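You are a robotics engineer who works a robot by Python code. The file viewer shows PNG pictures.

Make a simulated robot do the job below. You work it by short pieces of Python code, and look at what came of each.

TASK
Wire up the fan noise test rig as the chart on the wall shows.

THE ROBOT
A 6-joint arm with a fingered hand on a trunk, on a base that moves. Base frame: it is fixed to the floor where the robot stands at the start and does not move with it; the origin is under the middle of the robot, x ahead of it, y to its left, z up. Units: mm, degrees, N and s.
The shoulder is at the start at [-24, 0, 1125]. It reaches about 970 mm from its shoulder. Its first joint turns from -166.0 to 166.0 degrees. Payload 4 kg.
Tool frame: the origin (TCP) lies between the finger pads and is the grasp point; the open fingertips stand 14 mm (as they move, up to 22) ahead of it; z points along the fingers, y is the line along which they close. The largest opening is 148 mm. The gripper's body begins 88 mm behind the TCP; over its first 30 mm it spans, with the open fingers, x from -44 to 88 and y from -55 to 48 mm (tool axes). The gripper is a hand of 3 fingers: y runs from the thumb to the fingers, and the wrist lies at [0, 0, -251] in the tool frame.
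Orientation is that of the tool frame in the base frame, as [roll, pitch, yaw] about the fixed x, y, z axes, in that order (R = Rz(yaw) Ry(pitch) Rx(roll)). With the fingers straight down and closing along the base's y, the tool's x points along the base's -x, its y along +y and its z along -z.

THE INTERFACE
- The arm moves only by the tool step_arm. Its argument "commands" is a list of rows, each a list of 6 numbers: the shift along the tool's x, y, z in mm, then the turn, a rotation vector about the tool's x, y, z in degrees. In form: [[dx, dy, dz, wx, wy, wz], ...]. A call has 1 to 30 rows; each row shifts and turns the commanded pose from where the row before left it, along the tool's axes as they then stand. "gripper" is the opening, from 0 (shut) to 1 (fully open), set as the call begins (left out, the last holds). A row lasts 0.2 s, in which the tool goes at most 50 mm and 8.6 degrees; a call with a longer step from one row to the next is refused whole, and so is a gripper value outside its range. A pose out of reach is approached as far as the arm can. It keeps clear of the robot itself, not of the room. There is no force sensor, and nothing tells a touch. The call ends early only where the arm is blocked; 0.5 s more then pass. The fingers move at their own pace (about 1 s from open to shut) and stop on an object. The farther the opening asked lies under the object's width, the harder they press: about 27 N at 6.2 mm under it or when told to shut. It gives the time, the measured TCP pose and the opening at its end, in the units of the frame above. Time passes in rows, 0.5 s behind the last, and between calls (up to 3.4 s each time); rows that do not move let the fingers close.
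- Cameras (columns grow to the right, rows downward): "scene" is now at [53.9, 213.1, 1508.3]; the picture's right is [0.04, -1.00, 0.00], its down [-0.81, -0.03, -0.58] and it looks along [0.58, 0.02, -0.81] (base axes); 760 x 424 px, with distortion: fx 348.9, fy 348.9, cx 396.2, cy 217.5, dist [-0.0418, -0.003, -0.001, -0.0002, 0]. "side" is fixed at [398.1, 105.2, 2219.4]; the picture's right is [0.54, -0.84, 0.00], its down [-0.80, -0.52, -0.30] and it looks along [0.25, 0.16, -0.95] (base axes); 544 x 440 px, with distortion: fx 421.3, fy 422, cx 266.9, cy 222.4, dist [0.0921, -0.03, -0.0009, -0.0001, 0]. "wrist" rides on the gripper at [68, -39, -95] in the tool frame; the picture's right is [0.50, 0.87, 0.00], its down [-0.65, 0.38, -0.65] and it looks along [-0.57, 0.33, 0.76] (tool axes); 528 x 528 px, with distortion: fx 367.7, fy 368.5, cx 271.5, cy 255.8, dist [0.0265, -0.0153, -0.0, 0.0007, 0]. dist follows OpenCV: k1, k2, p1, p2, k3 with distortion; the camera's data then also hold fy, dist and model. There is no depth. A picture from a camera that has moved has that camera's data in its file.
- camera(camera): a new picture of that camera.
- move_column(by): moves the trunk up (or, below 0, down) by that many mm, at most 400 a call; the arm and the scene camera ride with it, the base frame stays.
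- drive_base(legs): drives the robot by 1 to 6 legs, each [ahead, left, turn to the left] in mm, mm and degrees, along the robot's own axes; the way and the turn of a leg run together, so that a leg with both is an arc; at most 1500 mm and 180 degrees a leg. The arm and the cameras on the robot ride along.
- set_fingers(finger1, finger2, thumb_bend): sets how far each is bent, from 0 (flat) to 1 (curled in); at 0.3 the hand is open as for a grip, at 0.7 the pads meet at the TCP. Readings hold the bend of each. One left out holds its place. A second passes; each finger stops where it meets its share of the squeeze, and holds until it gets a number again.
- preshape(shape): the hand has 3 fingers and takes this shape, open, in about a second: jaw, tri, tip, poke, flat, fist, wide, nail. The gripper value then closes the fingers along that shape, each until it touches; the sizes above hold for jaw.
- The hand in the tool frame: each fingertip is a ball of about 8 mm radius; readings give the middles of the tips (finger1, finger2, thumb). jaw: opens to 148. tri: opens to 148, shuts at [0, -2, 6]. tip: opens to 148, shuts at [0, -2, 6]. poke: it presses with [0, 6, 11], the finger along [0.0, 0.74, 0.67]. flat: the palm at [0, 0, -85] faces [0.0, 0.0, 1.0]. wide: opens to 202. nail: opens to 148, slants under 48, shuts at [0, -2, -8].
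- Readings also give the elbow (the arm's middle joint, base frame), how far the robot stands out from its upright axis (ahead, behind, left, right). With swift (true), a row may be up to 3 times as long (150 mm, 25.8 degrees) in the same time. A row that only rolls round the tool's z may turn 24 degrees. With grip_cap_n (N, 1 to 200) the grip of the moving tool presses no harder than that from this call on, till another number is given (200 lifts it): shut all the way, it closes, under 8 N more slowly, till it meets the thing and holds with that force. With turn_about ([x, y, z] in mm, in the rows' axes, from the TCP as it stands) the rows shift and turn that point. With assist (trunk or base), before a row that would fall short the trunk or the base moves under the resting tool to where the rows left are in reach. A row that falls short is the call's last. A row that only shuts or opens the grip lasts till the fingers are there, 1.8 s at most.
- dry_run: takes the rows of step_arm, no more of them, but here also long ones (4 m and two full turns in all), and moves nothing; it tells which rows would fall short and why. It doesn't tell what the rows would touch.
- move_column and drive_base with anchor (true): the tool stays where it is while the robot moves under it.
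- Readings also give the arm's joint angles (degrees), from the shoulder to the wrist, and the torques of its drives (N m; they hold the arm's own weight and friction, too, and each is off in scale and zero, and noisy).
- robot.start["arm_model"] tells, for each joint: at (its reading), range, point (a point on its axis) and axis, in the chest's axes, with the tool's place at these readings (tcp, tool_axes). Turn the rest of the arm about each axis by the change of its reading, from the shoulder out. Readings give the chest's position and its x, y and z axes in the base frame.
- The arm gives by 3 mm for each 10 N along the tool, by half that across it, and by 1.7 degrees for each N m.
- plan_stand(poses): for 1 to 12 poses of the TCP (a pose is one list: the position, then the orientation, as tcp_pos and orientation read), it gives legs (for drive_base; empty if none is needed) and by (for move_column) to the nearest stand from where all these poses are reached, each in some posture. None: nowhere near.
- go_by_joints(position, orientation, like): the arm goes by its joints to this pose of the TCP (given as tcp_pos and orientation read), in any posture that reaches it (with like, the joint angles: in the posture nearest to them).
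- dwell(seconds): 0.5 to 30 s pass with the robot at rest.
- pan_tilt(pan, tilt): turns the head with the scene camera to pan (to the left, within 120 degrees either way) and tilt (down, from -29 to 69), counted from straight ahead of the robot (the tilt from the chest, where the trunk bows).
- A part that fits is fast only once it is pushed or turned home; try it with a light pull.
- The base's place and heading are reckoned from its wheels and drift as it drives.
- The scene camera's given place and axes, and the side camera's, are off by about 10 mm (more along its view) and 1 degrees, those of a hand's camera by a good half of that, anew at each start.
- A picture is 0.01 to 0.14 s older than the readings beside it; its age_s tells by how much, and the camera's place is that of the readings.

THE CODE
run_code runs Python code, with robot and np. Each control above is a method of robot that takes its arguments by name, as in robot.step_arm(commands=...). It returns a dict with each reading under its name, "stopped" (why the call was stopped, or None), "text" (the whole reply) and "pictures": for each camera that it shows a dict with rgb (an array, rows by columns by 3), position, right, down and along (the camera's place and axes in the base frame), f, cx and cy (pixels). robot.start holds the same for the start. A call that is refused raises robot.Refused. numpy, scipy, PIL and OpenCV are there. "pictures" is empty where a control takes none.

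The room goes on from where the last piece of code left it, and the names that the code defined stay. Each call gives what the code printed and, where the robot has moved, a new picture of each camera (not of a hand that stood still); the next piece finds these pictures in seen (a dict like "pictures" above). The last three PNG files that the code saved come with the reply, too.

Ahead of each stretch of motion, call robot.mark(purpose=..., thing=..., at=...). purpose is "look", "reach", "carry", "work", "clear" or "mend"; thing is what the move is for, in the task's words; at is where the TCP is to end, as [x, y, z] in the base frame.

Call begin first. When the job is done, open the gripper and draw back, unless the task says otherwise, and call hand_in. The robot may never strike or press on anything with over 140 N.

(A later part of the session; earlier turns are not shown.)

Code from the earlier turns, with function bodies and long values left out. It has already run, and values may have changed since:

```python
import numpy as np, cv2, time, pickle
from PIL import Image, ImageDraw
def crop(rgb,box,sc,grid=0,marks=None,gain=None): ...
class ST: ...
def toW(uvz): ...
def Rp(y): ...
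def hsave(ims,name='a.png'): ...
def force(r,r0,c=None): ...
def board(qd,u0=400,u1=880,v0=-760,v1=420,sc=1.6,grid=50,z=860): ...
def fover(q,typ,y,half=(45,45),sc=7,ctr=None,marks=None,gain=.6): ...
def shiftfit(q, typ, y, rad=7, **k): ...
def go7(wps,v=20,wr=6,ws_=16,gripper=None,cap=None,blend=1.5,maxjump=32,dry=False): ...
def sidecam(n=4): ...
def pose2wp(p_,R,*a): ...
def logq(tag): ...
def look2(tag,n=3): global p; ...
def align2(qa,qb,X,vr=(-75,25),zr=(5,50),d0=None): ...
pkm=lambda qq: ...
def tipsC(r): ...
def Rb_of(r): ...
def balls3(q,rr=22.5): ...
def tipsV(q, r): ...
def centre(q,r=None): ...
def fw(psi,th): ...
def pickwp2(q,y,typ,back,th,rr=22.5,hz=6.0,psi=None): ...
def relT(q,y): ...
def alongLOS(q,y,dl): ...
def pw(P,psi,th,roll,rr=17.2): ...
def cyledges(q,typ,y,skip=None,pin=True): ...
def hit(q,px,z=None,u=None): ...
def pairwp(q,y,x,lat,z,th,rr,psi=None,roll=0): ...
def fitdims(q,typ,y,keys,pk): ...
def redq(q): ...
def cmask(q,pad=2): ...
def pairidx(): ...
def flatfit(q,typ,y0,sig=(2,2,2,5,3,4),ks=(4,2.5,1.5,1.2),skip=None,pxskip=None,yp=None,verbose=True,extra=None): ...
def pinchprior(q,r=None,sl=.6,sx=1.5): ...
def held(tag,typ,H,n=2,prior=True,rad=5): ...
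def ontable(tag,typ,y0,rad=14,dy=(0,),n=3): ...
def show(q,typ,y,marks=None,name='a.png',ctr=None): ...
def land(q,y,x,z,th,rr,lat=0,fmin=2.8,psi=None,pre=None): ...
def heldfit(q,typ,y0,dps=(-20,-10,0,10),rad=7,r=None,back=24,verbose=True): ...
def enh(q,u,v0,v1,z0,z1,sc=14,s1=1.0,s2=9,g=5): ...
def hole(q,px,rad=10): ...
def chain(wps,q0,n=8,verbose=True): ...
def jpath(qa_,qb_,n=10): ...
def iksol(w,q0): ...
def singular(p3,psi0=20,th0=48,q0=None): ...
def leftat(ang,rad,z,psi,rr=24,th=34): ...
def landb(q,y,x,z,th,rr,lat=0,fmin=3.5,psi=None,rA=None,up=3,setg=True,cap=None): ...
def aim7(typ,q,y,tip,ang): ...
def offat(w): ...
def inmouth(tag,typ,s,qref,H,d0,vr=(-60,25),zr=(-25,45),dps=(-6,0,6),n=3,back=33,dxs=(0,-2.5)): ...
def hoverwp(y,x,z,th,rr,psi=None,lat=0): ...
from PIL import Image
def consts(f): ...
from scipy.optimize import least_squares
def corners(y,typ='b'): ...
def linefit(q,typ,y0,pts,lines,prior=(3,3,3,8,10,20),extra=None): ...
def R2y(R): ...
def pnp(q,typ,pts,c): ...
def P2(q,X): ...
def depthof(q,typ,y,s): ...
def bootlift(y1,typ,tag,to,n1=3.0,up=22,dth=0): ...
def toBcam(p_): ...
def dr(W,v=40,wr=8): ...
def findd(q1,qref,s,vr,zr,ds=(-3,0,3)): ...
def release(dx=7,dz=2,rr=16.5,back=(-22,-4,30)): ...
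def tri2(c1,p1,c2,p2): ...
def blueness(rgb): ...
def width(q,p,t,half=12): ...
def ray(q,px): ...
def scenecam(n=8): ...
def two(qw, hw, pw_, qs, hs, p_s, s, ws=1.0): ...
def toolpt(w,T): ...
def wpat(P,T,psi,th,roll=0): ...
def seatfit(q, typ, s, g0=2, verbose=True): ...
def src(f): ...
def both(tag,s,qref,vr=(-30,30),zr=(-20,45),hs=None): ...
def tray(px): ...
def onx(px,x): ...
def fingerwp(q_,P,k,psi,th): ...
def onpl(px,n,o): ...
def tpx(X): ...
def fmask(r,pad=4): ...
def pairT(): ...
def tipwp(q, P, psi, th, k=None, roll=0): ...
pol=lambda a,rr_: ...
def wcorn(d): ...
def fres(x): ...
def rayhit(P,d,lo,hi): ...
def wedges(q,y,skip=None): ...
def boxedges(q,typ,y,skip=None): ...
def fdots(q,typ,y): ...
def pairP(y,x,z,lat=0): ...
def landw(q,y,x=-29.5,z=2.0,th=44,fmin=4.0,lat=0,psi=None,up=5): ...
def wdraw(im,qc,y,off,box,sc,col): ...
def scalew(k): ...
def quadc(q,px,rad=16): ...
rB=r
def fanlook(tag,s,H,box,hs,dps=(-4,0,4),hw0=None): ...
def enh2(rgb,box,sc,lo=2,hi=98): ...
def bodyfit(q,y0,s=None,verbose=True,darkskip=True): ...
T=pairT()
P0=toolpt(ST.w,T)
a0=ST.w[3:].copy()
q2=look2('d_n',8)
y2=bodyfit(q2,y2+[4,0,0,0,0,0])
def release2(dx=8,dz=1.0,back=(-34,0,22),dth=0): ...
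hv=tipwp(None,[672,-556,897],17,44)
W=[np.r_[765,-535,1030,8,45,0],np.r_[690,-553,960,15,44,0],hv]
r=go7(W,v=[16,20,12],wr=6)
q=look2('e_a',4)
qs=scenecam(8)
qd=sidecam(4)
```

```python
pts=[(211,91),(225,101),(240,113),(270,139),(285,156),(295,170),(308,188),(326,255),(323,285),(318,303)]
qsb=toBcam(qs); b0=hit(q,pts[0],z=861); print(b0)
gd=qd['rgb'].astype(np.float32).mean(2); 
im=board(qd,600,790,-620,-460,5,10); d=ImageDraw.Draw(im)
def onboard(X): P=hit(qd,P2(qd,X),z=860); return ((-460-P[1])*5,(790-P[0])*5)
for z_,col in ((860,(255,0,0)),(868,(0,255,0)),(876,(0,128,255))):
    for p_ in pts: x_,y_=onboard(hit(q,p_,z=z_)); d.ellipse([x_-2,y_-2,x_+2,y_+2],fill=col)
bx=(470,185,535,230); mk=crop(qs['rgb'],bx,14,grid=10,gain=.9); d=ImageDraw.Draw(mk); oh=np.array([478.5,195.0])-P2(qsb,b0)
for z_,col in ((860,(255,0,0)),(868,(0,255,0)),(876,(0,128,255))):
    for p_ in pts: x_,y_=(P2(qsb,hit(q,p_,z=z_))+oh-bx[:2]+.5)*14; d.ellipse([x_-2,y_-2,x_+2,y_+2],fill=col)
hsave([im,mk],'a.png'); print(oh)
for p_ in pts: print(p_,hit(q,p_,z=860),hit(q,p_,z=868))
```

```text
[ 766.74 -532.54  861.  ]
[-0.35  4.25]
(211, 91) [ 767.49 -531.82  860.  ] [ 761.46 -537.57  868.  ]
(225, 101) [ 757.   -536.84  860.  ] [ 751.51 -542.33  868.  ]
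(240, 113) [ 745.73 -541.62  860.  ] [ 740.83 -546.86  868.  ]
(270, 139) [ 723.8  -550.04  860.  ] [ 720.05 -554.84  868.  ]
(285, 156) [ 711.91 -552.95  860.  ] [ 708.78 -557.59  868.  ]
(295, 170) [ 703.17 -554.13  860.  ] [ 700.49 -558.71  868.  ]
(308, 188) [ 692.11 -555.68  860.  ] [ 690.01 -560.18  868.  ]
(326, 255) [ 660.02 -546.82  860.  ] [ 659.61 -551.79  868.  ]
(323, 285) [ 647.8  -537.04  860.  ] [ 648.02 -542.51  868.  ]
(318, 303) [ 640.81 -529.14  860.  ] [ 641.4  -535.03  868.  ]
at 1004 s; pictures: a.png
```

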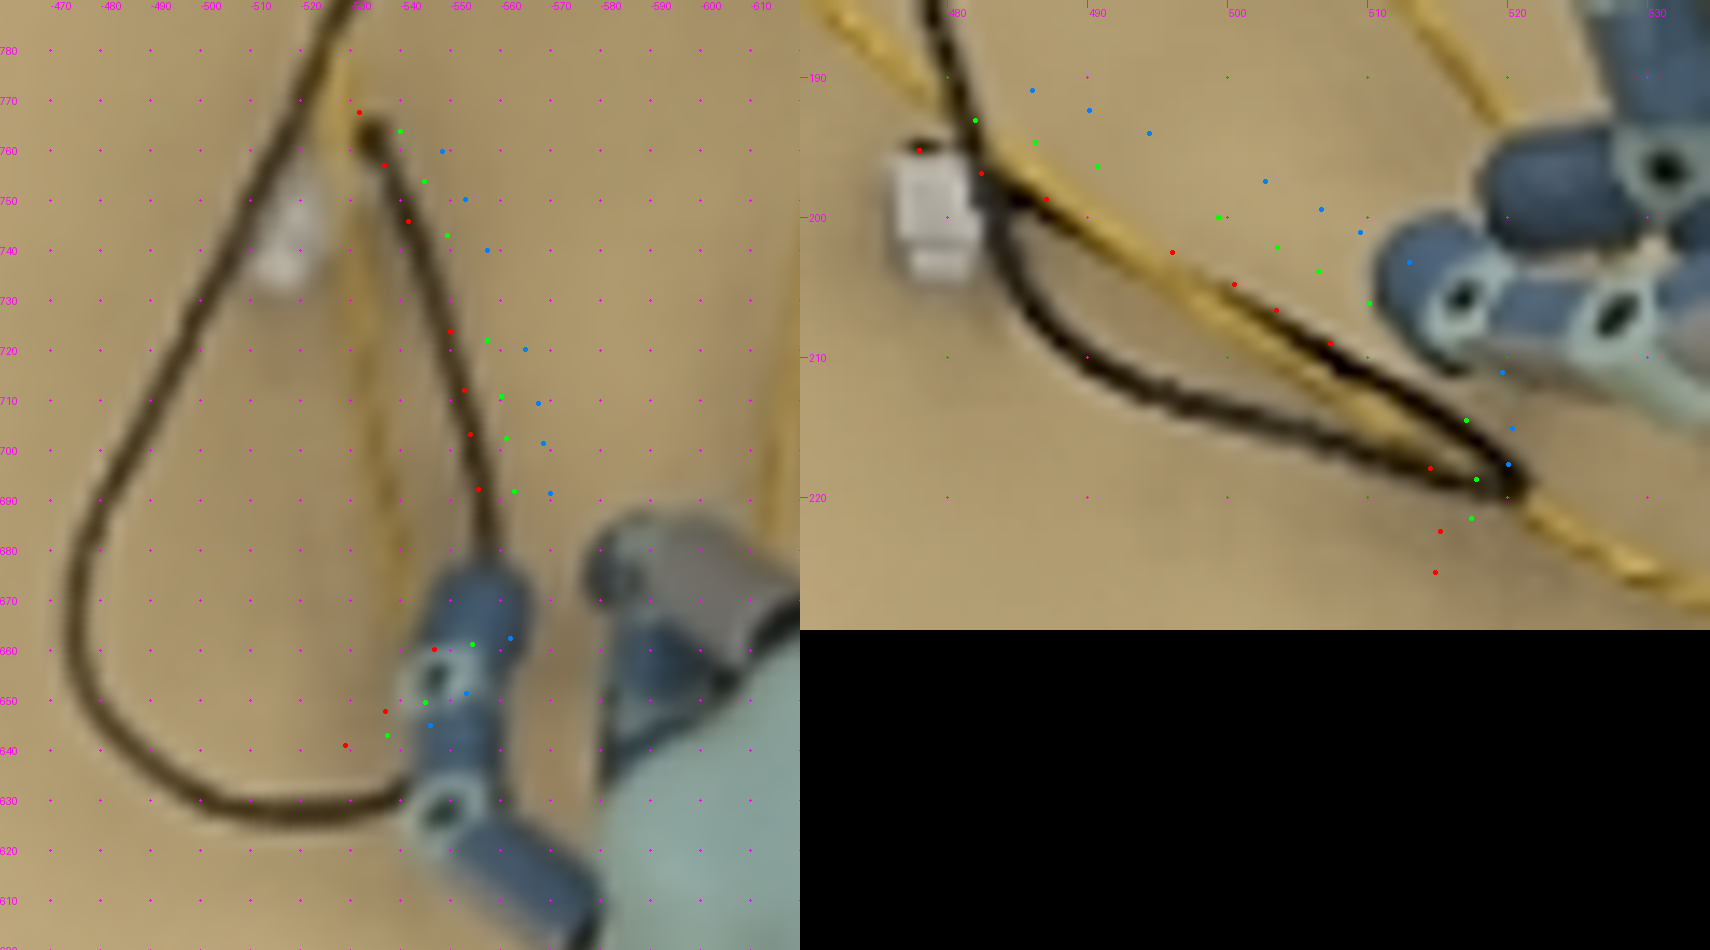

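```python
W=[tipwp(q,[668,-574,888],10,30),tipwp(q,[668,-575,877.5],6,24),tipwp(q,[668,-556,876],5,24),tipwp(q,[668,-553,867],5,24)]
go7(W,v=6,wr=5,dry=True)
robot.mark(purpose="reach", thing=ST.thing, at=list(np.round(toW(W[-1][:3]),0)))
r=go7(W,v=[8,6,5,4],wr=5,blend=.8); rA=r
q=look2('e_b',4); qs=scenecam(8); qd=sidecam(4); V=tipsV(q,ST.r); print(V[:2])
hsave([crop(q['rgb'],(130,70,400,340),4,grid=20,gain=.8),crop(qs['rgb'],(465,175,545,240),10,grid=10,gain=.9)],'a.png')
```

```text
dry 11 0.0 7.5 [[52, 24, 88, -120, -58, -101], [51, 24, 86, -125, -56, -94], [49, 24, 84, -132, -55, -86], [48, 25, 82, -138, -55, -79], [47, 25, 80, -143, -55, -72], [46, 26, 80, -146, -55, -69], [45, 25, 81, -146, -54, -68], [45, 24, 82, -146, -53, -68], [44, 24, 83, -146, -52, -68], [44, 24, 84, -145, -52, -68], [44, 24, 85, -145, -51, -68]] [  44.   24.    0.   85. -145.  -51.  -68.]
t 1007.2 13 rows; at [ 668.21 -551.95  888.91    5.     24.      0.  ] -120.00000000000003 err [-3.54 -0.28  0.19  0.02  0.1  -0.1 ] q [44.1, 23.4, 0.0, 85.2, -145.0, -50.9, -68.5]
[[ 669.65 -566.99  866.63]
 [ 666.7  -539.84  867.1 ]]
at 1007 s; pictures: scene, wrist, side, a.png
```

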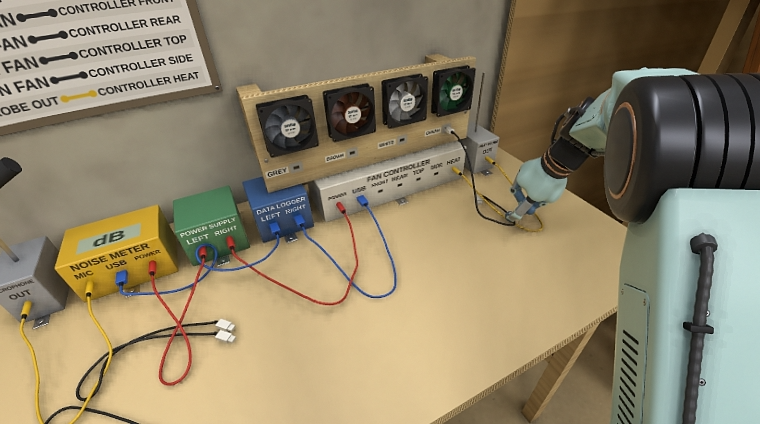

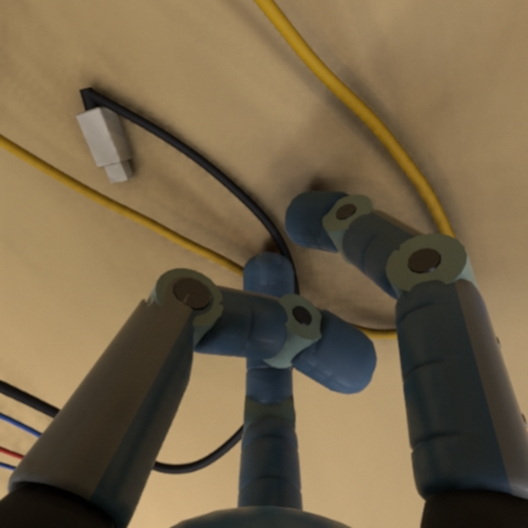

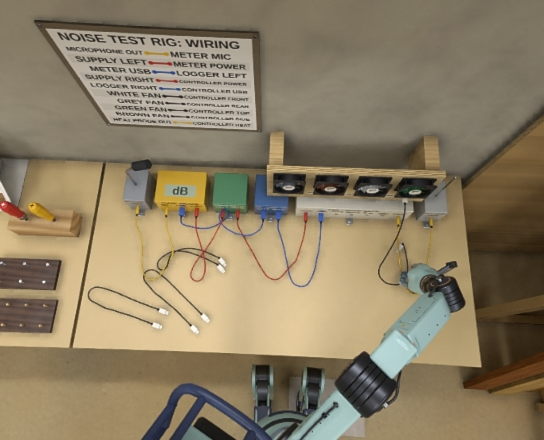

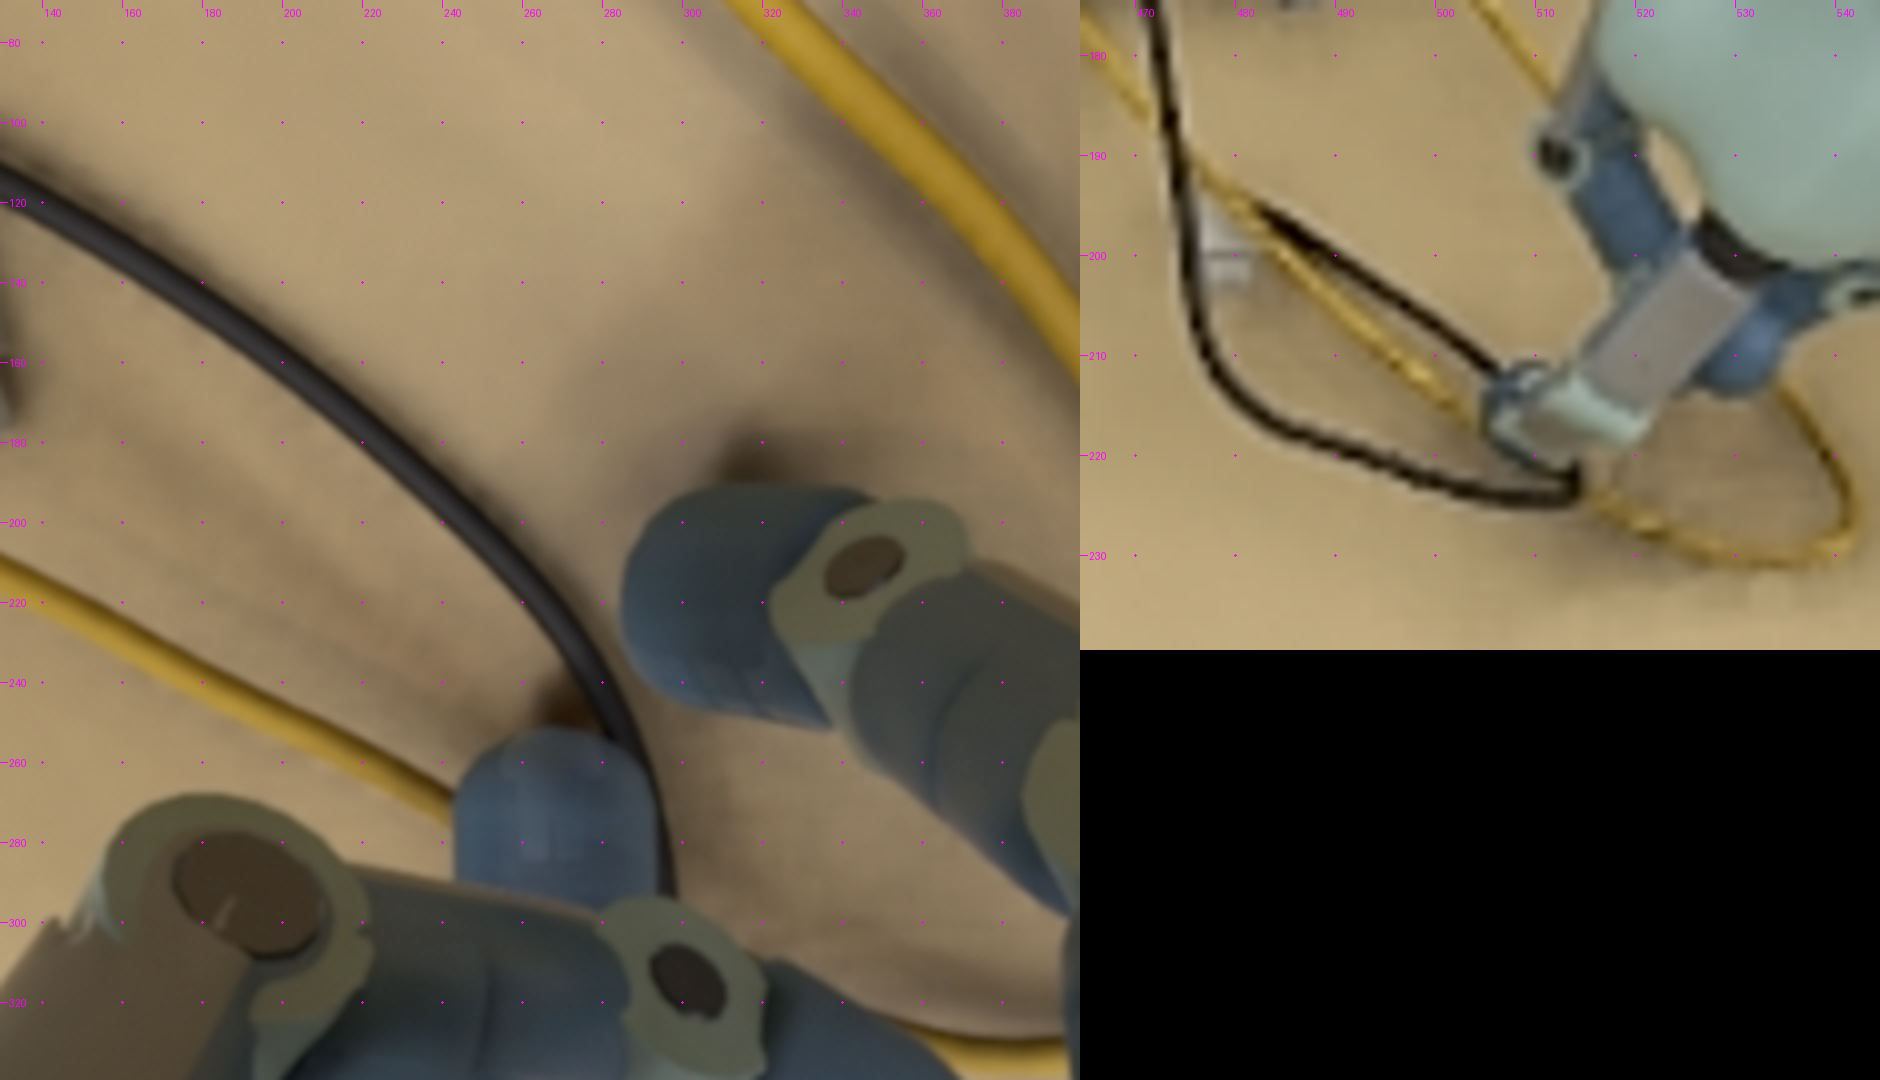

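```python
cp=np.array([hit(q,p_,z=859.5) for p_ in [(240,195),(262,218),(274,234),(284,250),(293,270)]]); print(cp)
vv=np.interp(672,cp[::-1,0],cp[::-1,1]); w=tipwp(q,[672,vv,864.3],5,24); print(vv)
r=go7([w+[0,0,2,0,0,0],w],v=3,blend=.5); F=force(r,rA)[0]; print(F)
for k in range(4):
    if F[2]<-5: break
    r=go7([ST.w+[0,0,-1.2,0,0,0]],v=4); F=force(r,rA)[0]; print(F)
r=robot.set_fingers(finger1=.73,finger2=.73); ST.r=r; print(r['fingertips'],force(r,rA)[0])
robot.mark(purpose="mend", thing=ST.thing, at=list(np.round(toW(np.array([660,-578,890.])),0)))
w0=ST.w.copy(); r=go7([w0+[0,0,4,0,0,0],w0+[-2,-6,26,0,2,0]],v=[1.5,4.5],blend=.6); print(r['fingertips'])
q=look2('e_c',3); qs=scenecam(6)
hsave([crop(q['rgb'],(60,20,400,360),3,grid=20,gain=.8),crop(qs['rgb'],(465,165,545,240),10,grid=10,gain=.9)],'a.png')
```

```text
[[ 694.61 -551.44  859.5 ]
 [ 681.78 -550.21  859.5 ]
 [ 673.73 -548.28  859.5 ]
 [ 666.13 -545.65  859.5 ]
 [ 657.42 -541.08  859.5 ]]
-547.6768812625053
t 1008.3 4 rows; at [ 672.04 -546.21  886.35    5.     24.      0.  ] -120.00000000000003 err [-3.41 -0.35 -0.05  0.02  0.1  -0.1 ] q [43.2, 23.3, 0.0, 85.6, -145.1, -50.1, -67.8]
[ 0.71  0.03 -0.48]
t 1009.2 2 rows; at [ 672.04 -546.21  885.15    5.     24.      0.  ] -120.00000000000003 err [-2.71  0.63  0.95  0.02  0.1  -0.1 ] q [43.2, 23.4, 0.0, 85.7, -145.1, -50.0, -68.0]
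[ 0.37  0.04 -0.96]
t 1010.1 2 rows; at [ 672.04 -546.21  883.95    5.     24.      0.  ] -120.00000000000003 err [-2.66  0.72  2.05  0.02  0.1  -0.1 ] q [43.2, 23.4, 0.0, 85.7, -145.0, -50.0, -68.0]
[ 1.15 -0.29 -2.71]
t 1011.0 2 rows; at [ 672.04 -546.21  882.75    5.     24.      0.  ] -120.00000000000003 err [-2.79  0.7   2.85  0.02  0.1  -0.2 ] q [43.3, 23.4, 0.0, 85.7, -145.0, -50.0, -68.1]
[-0.41 -0.79 -4.25]
t 1011.6 2 rows; at [ 672.04 -546.21  881.55    5.     24.      0.  ] -120.00000000000003 err [-3.    0.37  4.65 -0.08  0.1  -0.3 ] q [43.3, 23.4, 0.0, 85.7, -145.0, -49.9, -68.0]
[-0.04 -0.08 -7.03]
[[6.7, 3.0, 3.9], [-5.9, 2.3, 3.8], [-0.4, 27.1, -41.2]] [-0.31 -0.04  0.71]
t 1015.2 9 rows; at [ 670.04 -552.21  907.55    5.     26.      0.  ] -120.00000000000003 err [-2.85  1.63  0.83  0.02  0.2   0.3 ] q [45.0, 22.2, 0.0, 84.8, -142.8, -52.2, -69.8]
[[5.9, 2.9, 3.5], [-5.9, 2.3, 3.8], [-0.6, 26.3, -43.2]]
at 1015 s; pictures: scene, wrist, side, a.png
```

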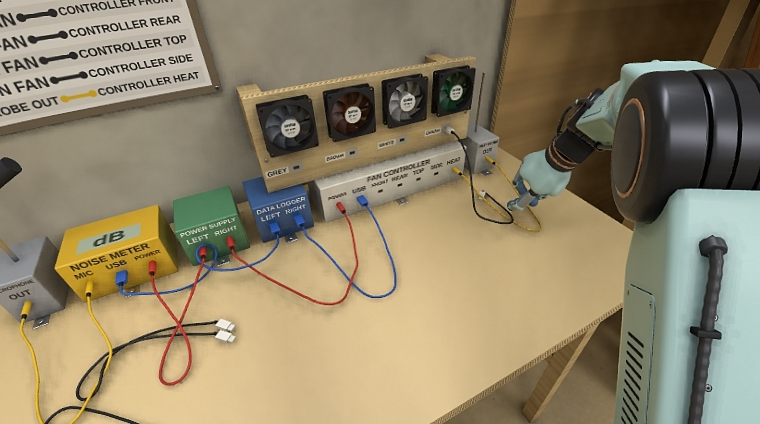

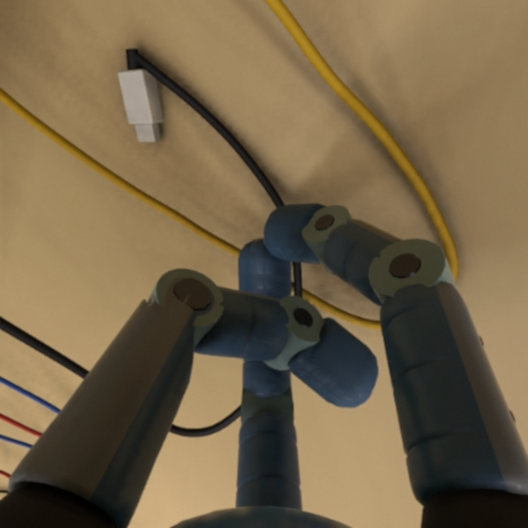

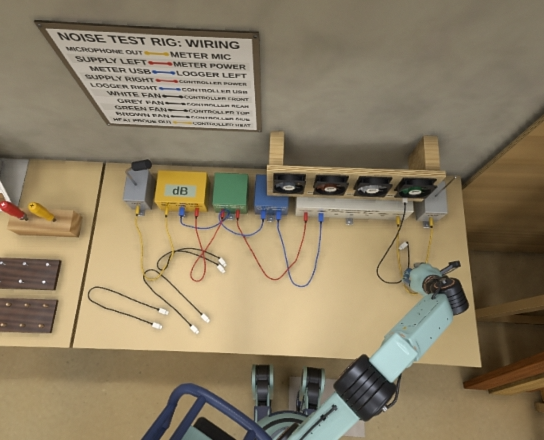

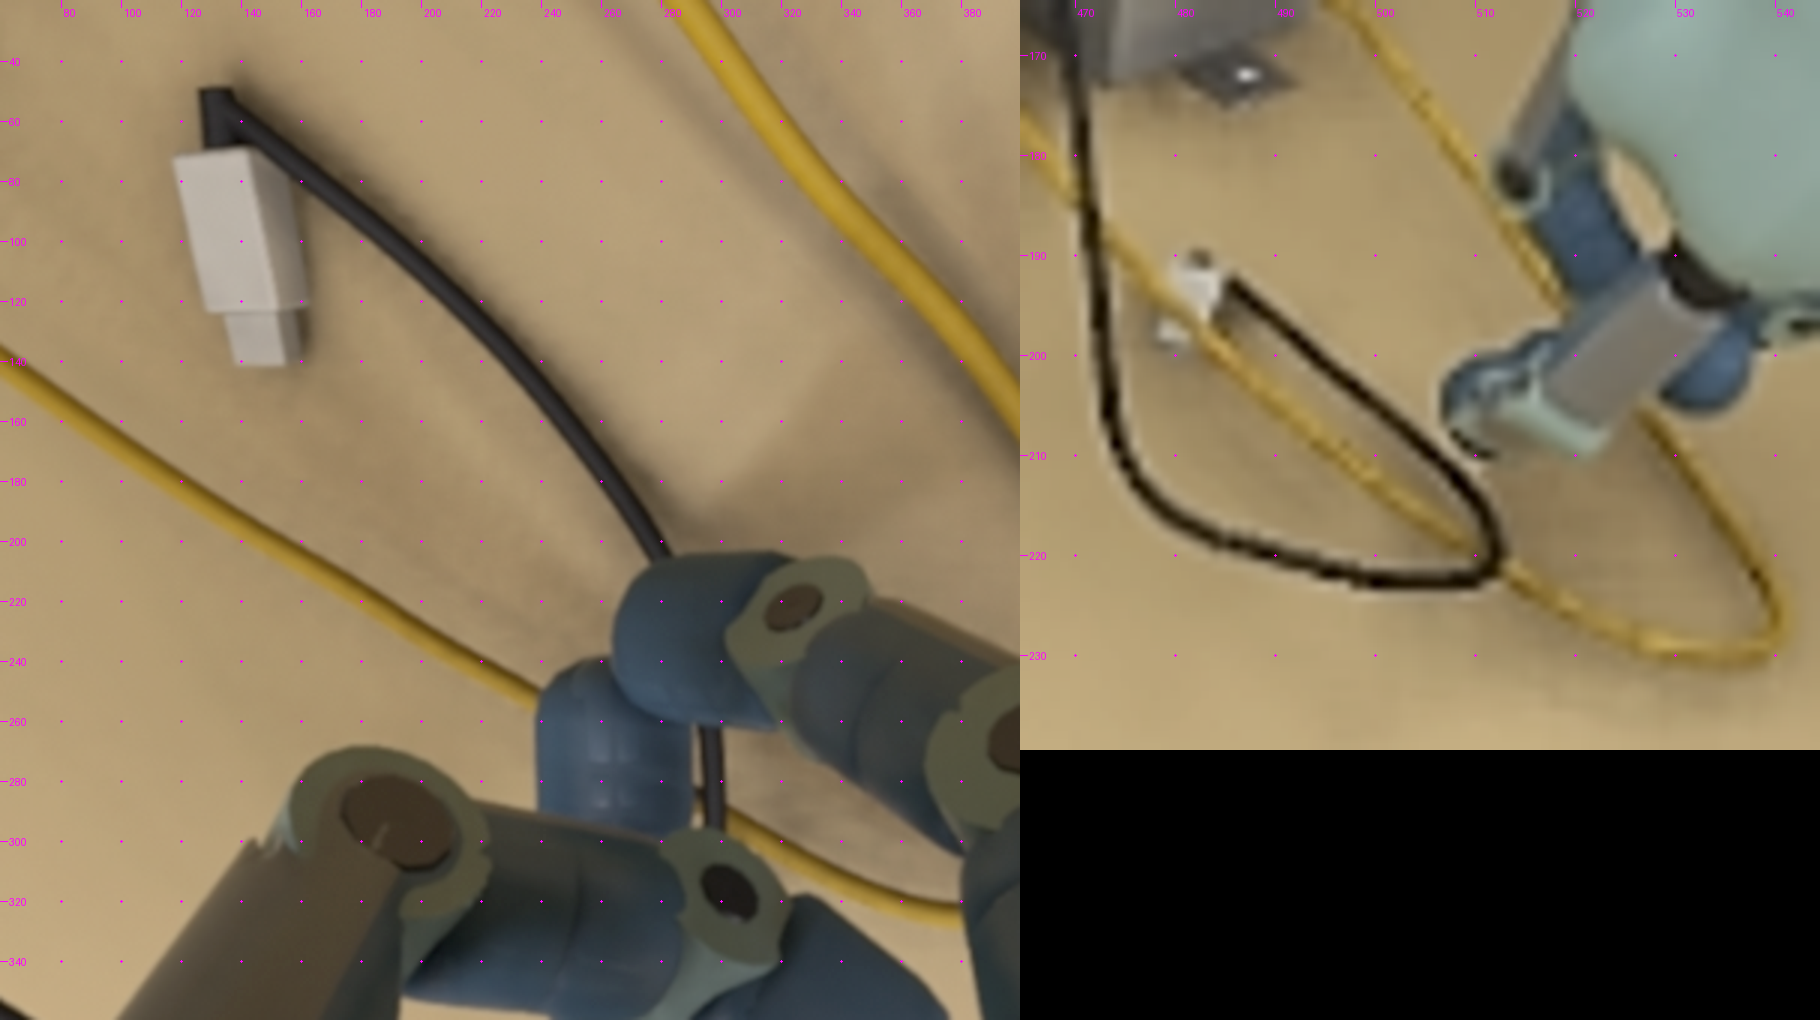

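```python
a_=hit(q,(140,123),z=864.5); b_=hit(q,(131,70),z=864.5); y0=np.r_[a_[:2],860.7,np.degrees(np.arctan2(*(a_-b_)[[1,0]])),0,0]
y=shiftfit(q,'w',y0,rad=5,sig=(3,3,3,6,.7,1),pxskip=cmask(q)); B=(y[:3]-30.5*Rp(y)[:,0])[:2]; print(B)
print([np.round(hit(q,p_,z=859),0) for p_ in [(160,78),(200,107),(240,150),(280,203)]])
qd=sidecam(5); hsave([board(qd,590,860,-660,-420,3.5,20),fover(q,'w',y,half=(50,50),sc=8)],'a.png')
for p_ in [(60,137),(120,177),(180,215),(235,250)]: print(p_,[np.round(hit(q,p_,z=z_)[:2],0) for z_ in (865,875,885)])
```

```text
flat [ 758.6  -530.28  857.59  131.43    0.15   -1.61] +- [0.26 0.27 0.42 0.52 0.58 0.58] n 108 med 0.18
[ 778.78 -553.14]
[array([ 760., -554.,  859.]), array([ 738., -557.,  859.]), array([ 713., -554.,  859.]), array([ 684., -549.,  859.])]
(60, 137) [array([ 793., -493.]), array([ 785., -502.]), array([ 777., -512.])]
(120, 177) [array([ 755., -500.]), array([ 749., -509.]), array([ 744., -518.])]
(180, 215) [array([ 718., -509.]), array([ 715., -517.]), array([ 712., -525.])]
(235, 250) [array([ 686., -516.]), array([ 685., -524.]), array([ 684., -531.])]
at 1015 s; pictures: a.png
```

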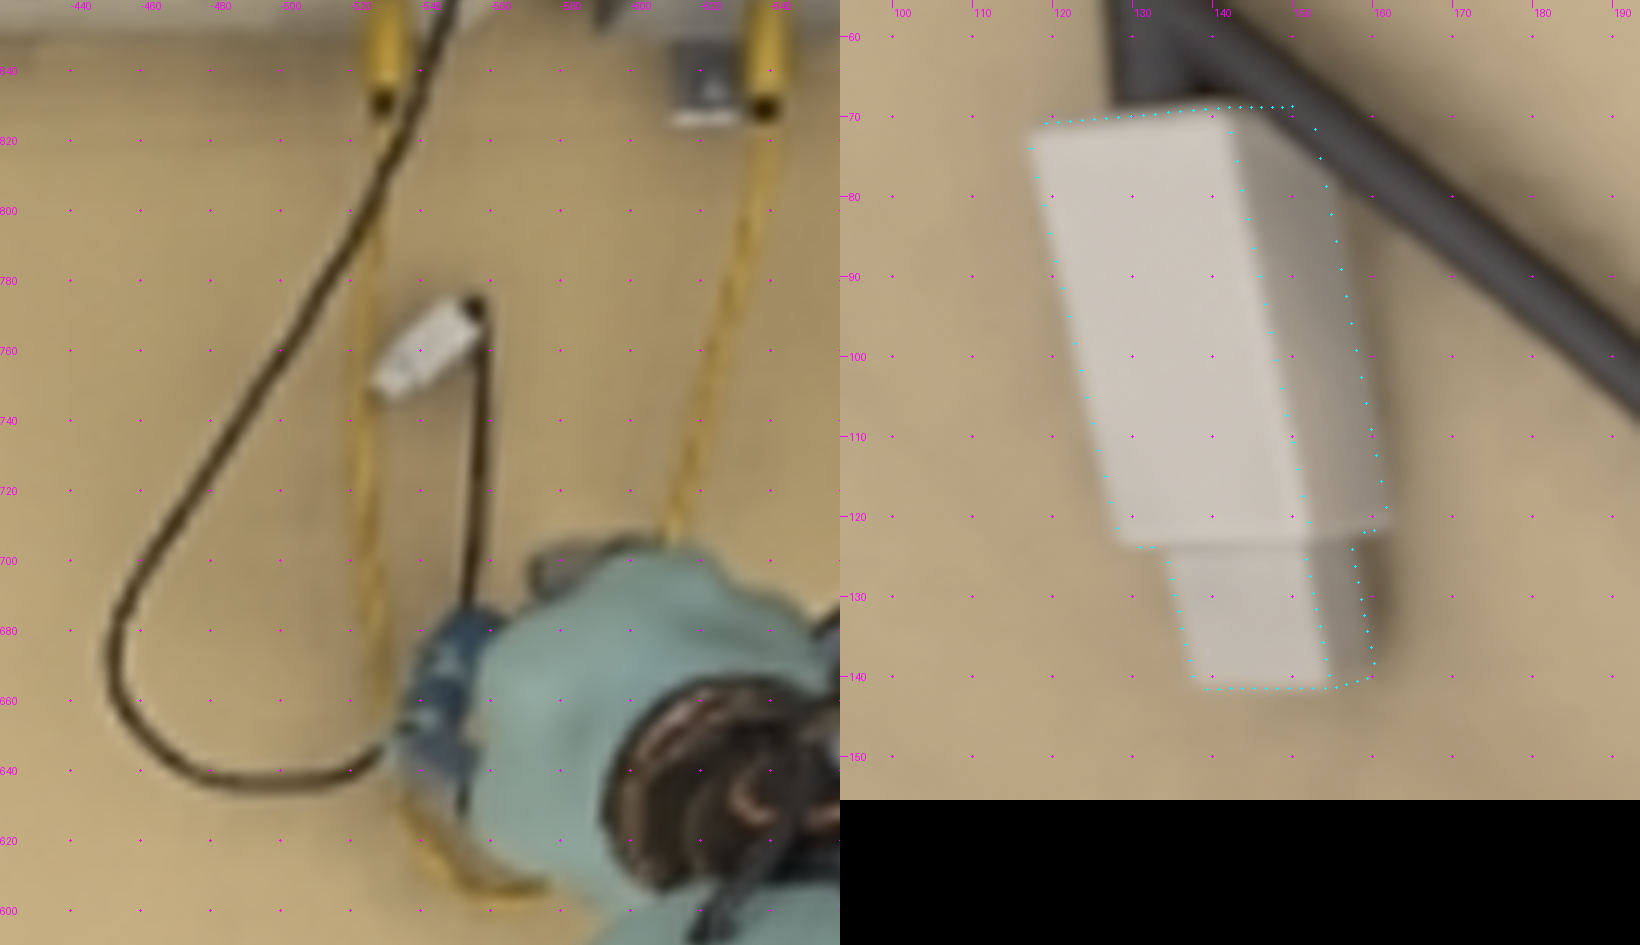

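```python
ZT=856.6
def onZ(q,y,z=ZT+3.95):
    f=lambda dl:[alongLOS(q,y,dl[0])[2]-z]; return alongLOS(q,y,least_squares(f,[0.]).x[0])
y=onZ(q,y); B=(y[:3]-30.5*Rp(y)[:,0])[:2]; print(y,B)
r=robot.set_fingers(finger1=.665,finger2=.665); ST.r=r; print(r['fingertips']); q=look2('e_d',1)
zz=ZT+8.6; rl=-22
path=[(168,28,zz+16,40),(165,27.5,zz,42),(140,26,zz,42),(115,25.5,zz,38),(90,25.5,zz,32),(65,25.5,zz,24),(42,25.5,zz,15),(24,26,zz,10),(22,26,zz,10)]
W=[tipwp(q,np.r_[B+pol(a,rr_),z_],ps,32,k=1,roll=rl) for a,rr_,z_,ps in path]
W+=[tipwp(q,np.r_[B+pol(30,25),zz+8],8,35,k=1,roll=rl*.6),tipwp(q,np.r_[B+[-1,-5],zz+13],3,42)]
dr(W,8,6); go7(W,v=5,wr=5,dry=True)
robot.mark(purpose="work", thing=ST.thing, at=list(np.round(toW(W[-3][:3]),0)))
r=go7(W,v=[14,5,5,5,5,5,5,5,1.5,5,7],wr=6,blend=.7); rA=r
q=look2('e_e',4); y0=np.r_[B+pol(0,30.5),ZT+3.95,0,0,0]; show(q,'w',y0)
```

```text
[ 756.76 -532.02  860.55  131.43    0.15   -1.61] [ 776.95 -554.89]
[[12.9, 7.4, 5.9], [-13.1, 8.5, 6.3], [-0.3, 27.8, -41.5]]
27 [ 0.  10.6] q1 min 33.0 every row is in reach

dry 41 0.0 8.8 [[45, 23, 84, -143, -52, -70], [43, 24, 82, -141, -50, -83], [43, 26, 80, -136, -49, -98], [43, 29, 76, -130, -50, -114], [42, 32, 76, -128, -50, -120], [39, 30, 78, -129, -43, -111], [33, 29, 79, -144, -29, -81], [37, 30, 75, -137, -38, -74], [41, 30, 78, -123, -43, -80]] [  41.   30.    0.   78. -123.  -43.  -80.]
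t 1022.9 30 rows; at [ 769.37 -561.03  897.75    3.     42.      0.  ] -120.00000000000003 err [-2.64 -1.23  1.99  0.02  0.    0.2 ] q [41.7, 30.4, 0.0, 77.7, -122.7, -43.7, -79.9]
at 1023 s; pictures: scene, wrist, side, a.png
```

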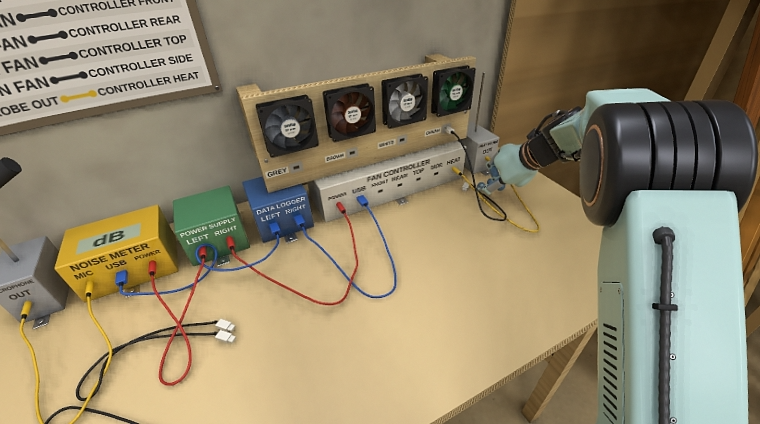

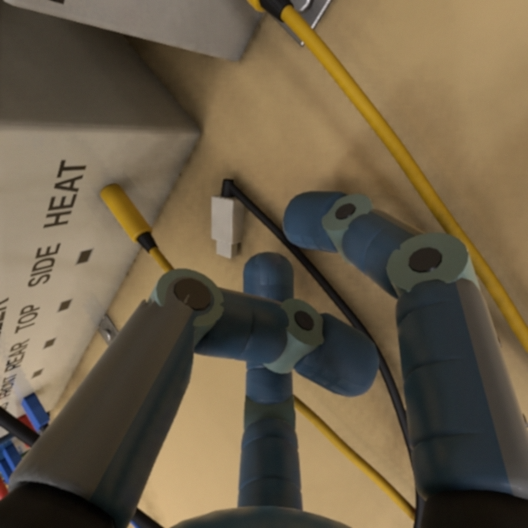

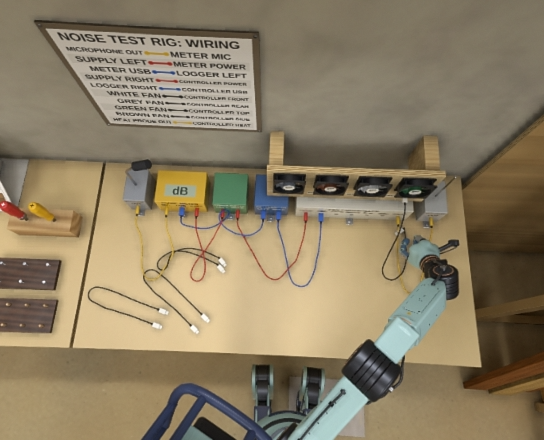

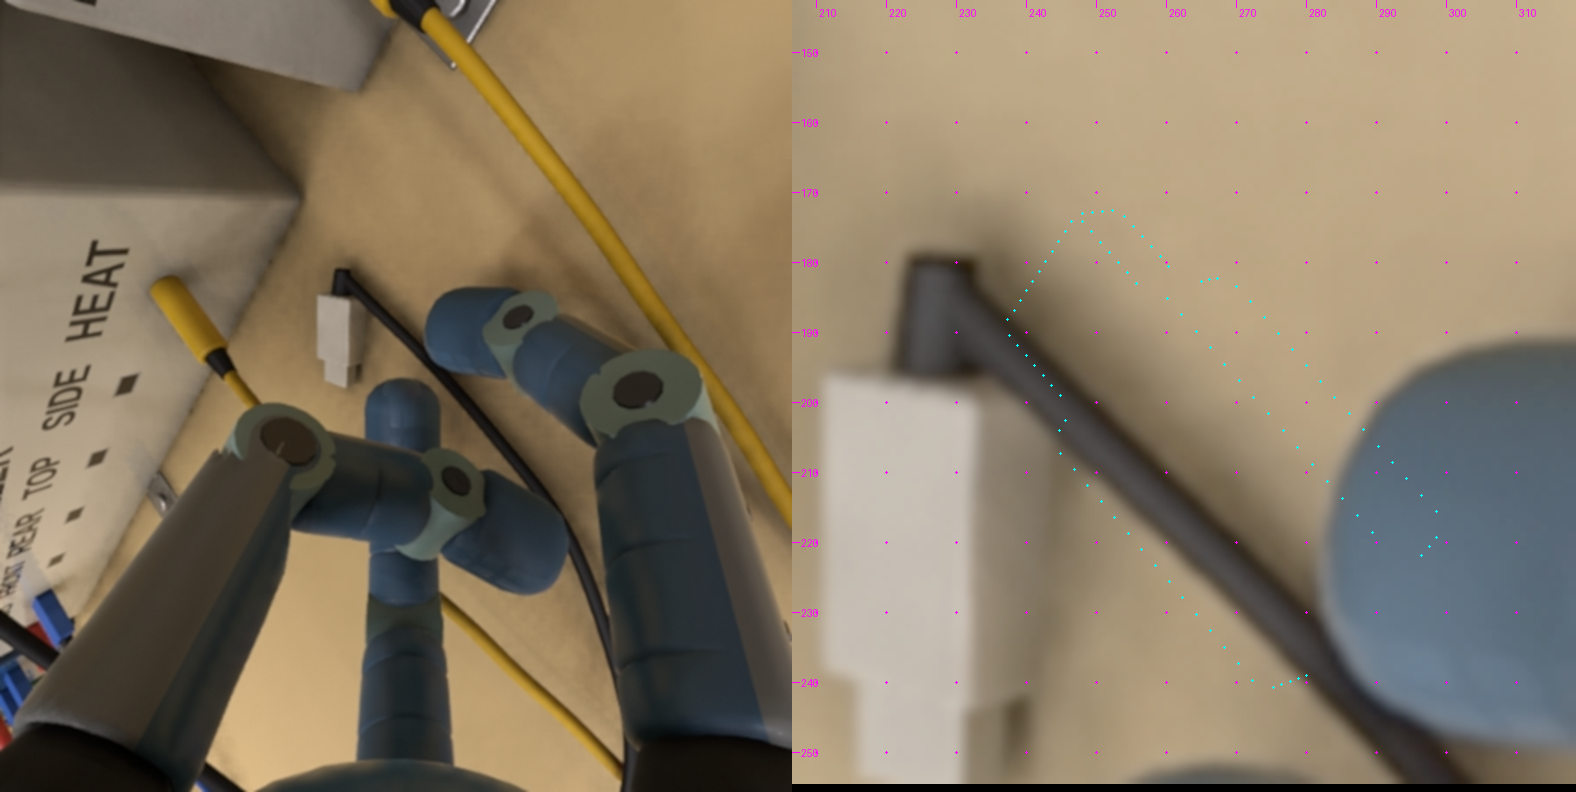

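```python
cp=np.array([hit(q,p_,z=ZT+1.9) for p_ in [(228,183),(240,193),(260,212),(280,231),(298,251),(330,288),(385,368)]]); print(cp)
r=robot.set_fingers(finger1=.705,finger2=.705); ST.r=r; print(r['fingertips']); q=look2('e_f',1)
uu=768; vv=np.interp(uu,cp[::-1,0],cp[::-1,1]); ps=np.degrees(np.arctan2(cp[2,1]-cp[5,1],cp[2,0]-cp[5,0])); print(vv,ps)
w=tipwp(q,[uu,vv,ZT+9.5],ps,32)
robot.mark(purpose="mend", thing=ST.thing, at=list(np.round(toW(w[:3]+[-80,-6,0]),0)))
r=go7([w+[0,0,5,0,0,0]],v=5,wr=4); rA=r
r=go7([w+[0,0,-0.5,0,0,0]],v=3); F=force(r,rA)[0]; print(F)
for k in range(3):
    if F[2]<-1.5: break
    r=go7([ST.w+[0,0,-1.0,0,0,0]],v=4); F=force(r,rA)[0]; print(F)
q=look2('e_g',2); print(tipsV(q,ST.r)[:2]); hsave([crop(q['rgb'],(120,100,400,380),3,grid=20,gain=.8)],'a.png')
```

```text
[[ 823.88 -545.51  858.5 ]
 [ 815.44 -547.07  858.5 ]
 [ 801.23 -548.72  858.5 ]
 [ 787.66 -550.29  858.5 ]
 [ 775.09 -550.63  858.5 ]
 [ 753.4  -550.7   858.5 ]
 [ 713.83 -545.45  858.5 ]]
[[7.4, 3.4, 6.4], [-7.3, 4.0, 5.8], [0.1, 26.4, -40.9]]
-550.6503123084929 2.366660563738844
t 1025.6 5 rows; at [ 761.06 -550.3   889.57    2.37   32.      0.  ] -120.00000000000003 err [-2.08  0.26  0.1   0.05  0.2   0.3 ] q [39.2, 30.8, 0.0, 73.6, -139.7, -47.2, -63.9]
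t 1026.7 3 rows; at [ 761.06 -550.3   884.07    2.37   32.      0.  ] -120.00000000000003 err [-1.77 -1.56  1.    0.05  0.2   0.3 ] q [39.1, 31.1, 0.0, 74.0, -139.3, -46.6, -64.4]
[-0.57  0.44  0.31]
t 1027.4 2 rows; at [ 761.06 -550.3   883.07    2.37   32.      0.  ] -120.00000000000003 err [-2.12  0.39  1.    0.05  0.2   0.3 ] q [39.1, 31.1, 0.0, 74.1, -139.2, -46.5, -64.5]
[-0.19  0.3  -0.1 ]
t 1028.3 2 rows; at [ 761.06 -550.3   882.07    2.37   32.      0.  ] -120.00000000000003 err [-3.92 -0.28  1.8   0.05  0.2   0.3 ] q [39.1, 31.0, 0.0, 74.4, -139.1, -46.3, -64.7]
[-1.23  0.82 -0.07]
t 1029.2 2 rows; at [ 761.06 -550.3   881.07    2.37   32.      0.  ] -120.00000000000003 err [-3.89  1.33  1.5   0.05  0.2   0.3 ] q [39.1, 31.0, 0.0, 74.5, -139.0, -46.2, -64.9]
[-0.37 -0.44 -1.83]
[[ 765.59 -556.15  863.09]
 [ 765.95 -541.23  864.97]]
at 1029 s; pictures: scene, wrist, side, a.png
```

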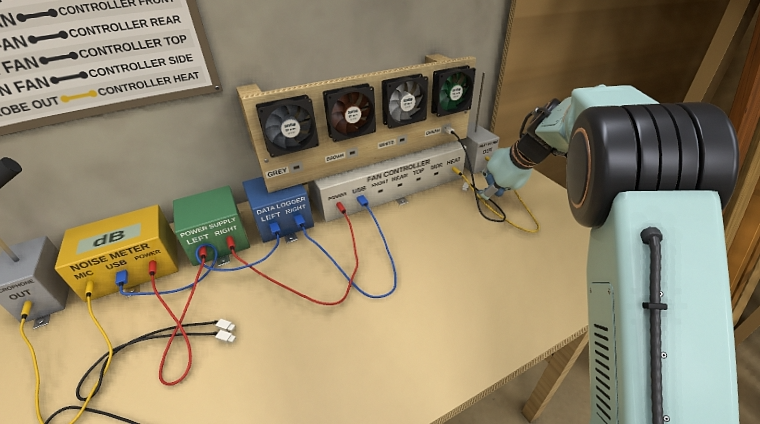

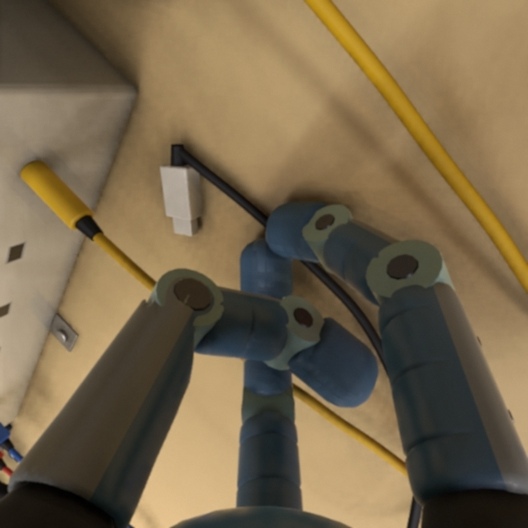

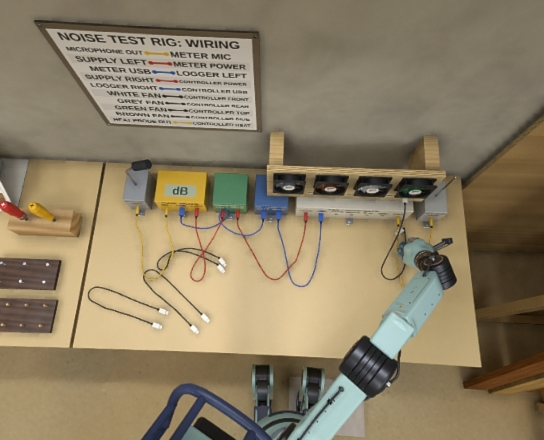

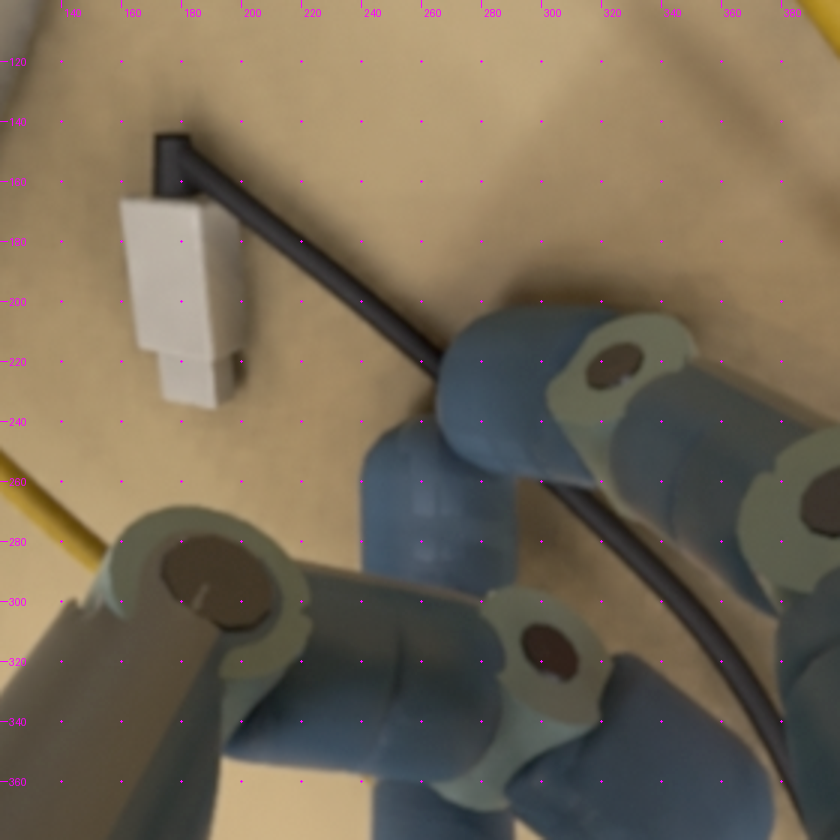

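```python
w0=ST.w.copy()
r=go7([w0+[-8,-0.5,-1.0,0,0,0],w0+[-45,-5,-1.0,0,0,0],w0+[-82,-16,-1.0,0,0,0]],v=9); print(force(r,rA)[0])
q=look2('e_h',3); print(tipsV(q,ST.r)[:2]); hsave([crop(q['rgb'],(60,40,400,380),3,grid=20,gain=.8)],'a.png')
```

```text
t 1031.9 11 rows; at [ 679.06 -566.3   880.07    2.37   32.      0.  ] -120.00000000000003 err [-1.94  0.99  3.39  0.05  0.3   0.3 ] q [46.1, 24.4, 0.0, 88.1, -131.8, -45.9, -78.4]
[ 1.06 -1.13 -6.61]
[[ 686.82 -570.73  863.98]
 [ 687.75 -558.08  863.79]]
at 1032 s; pictures: scene, wrist, side, a.png
```

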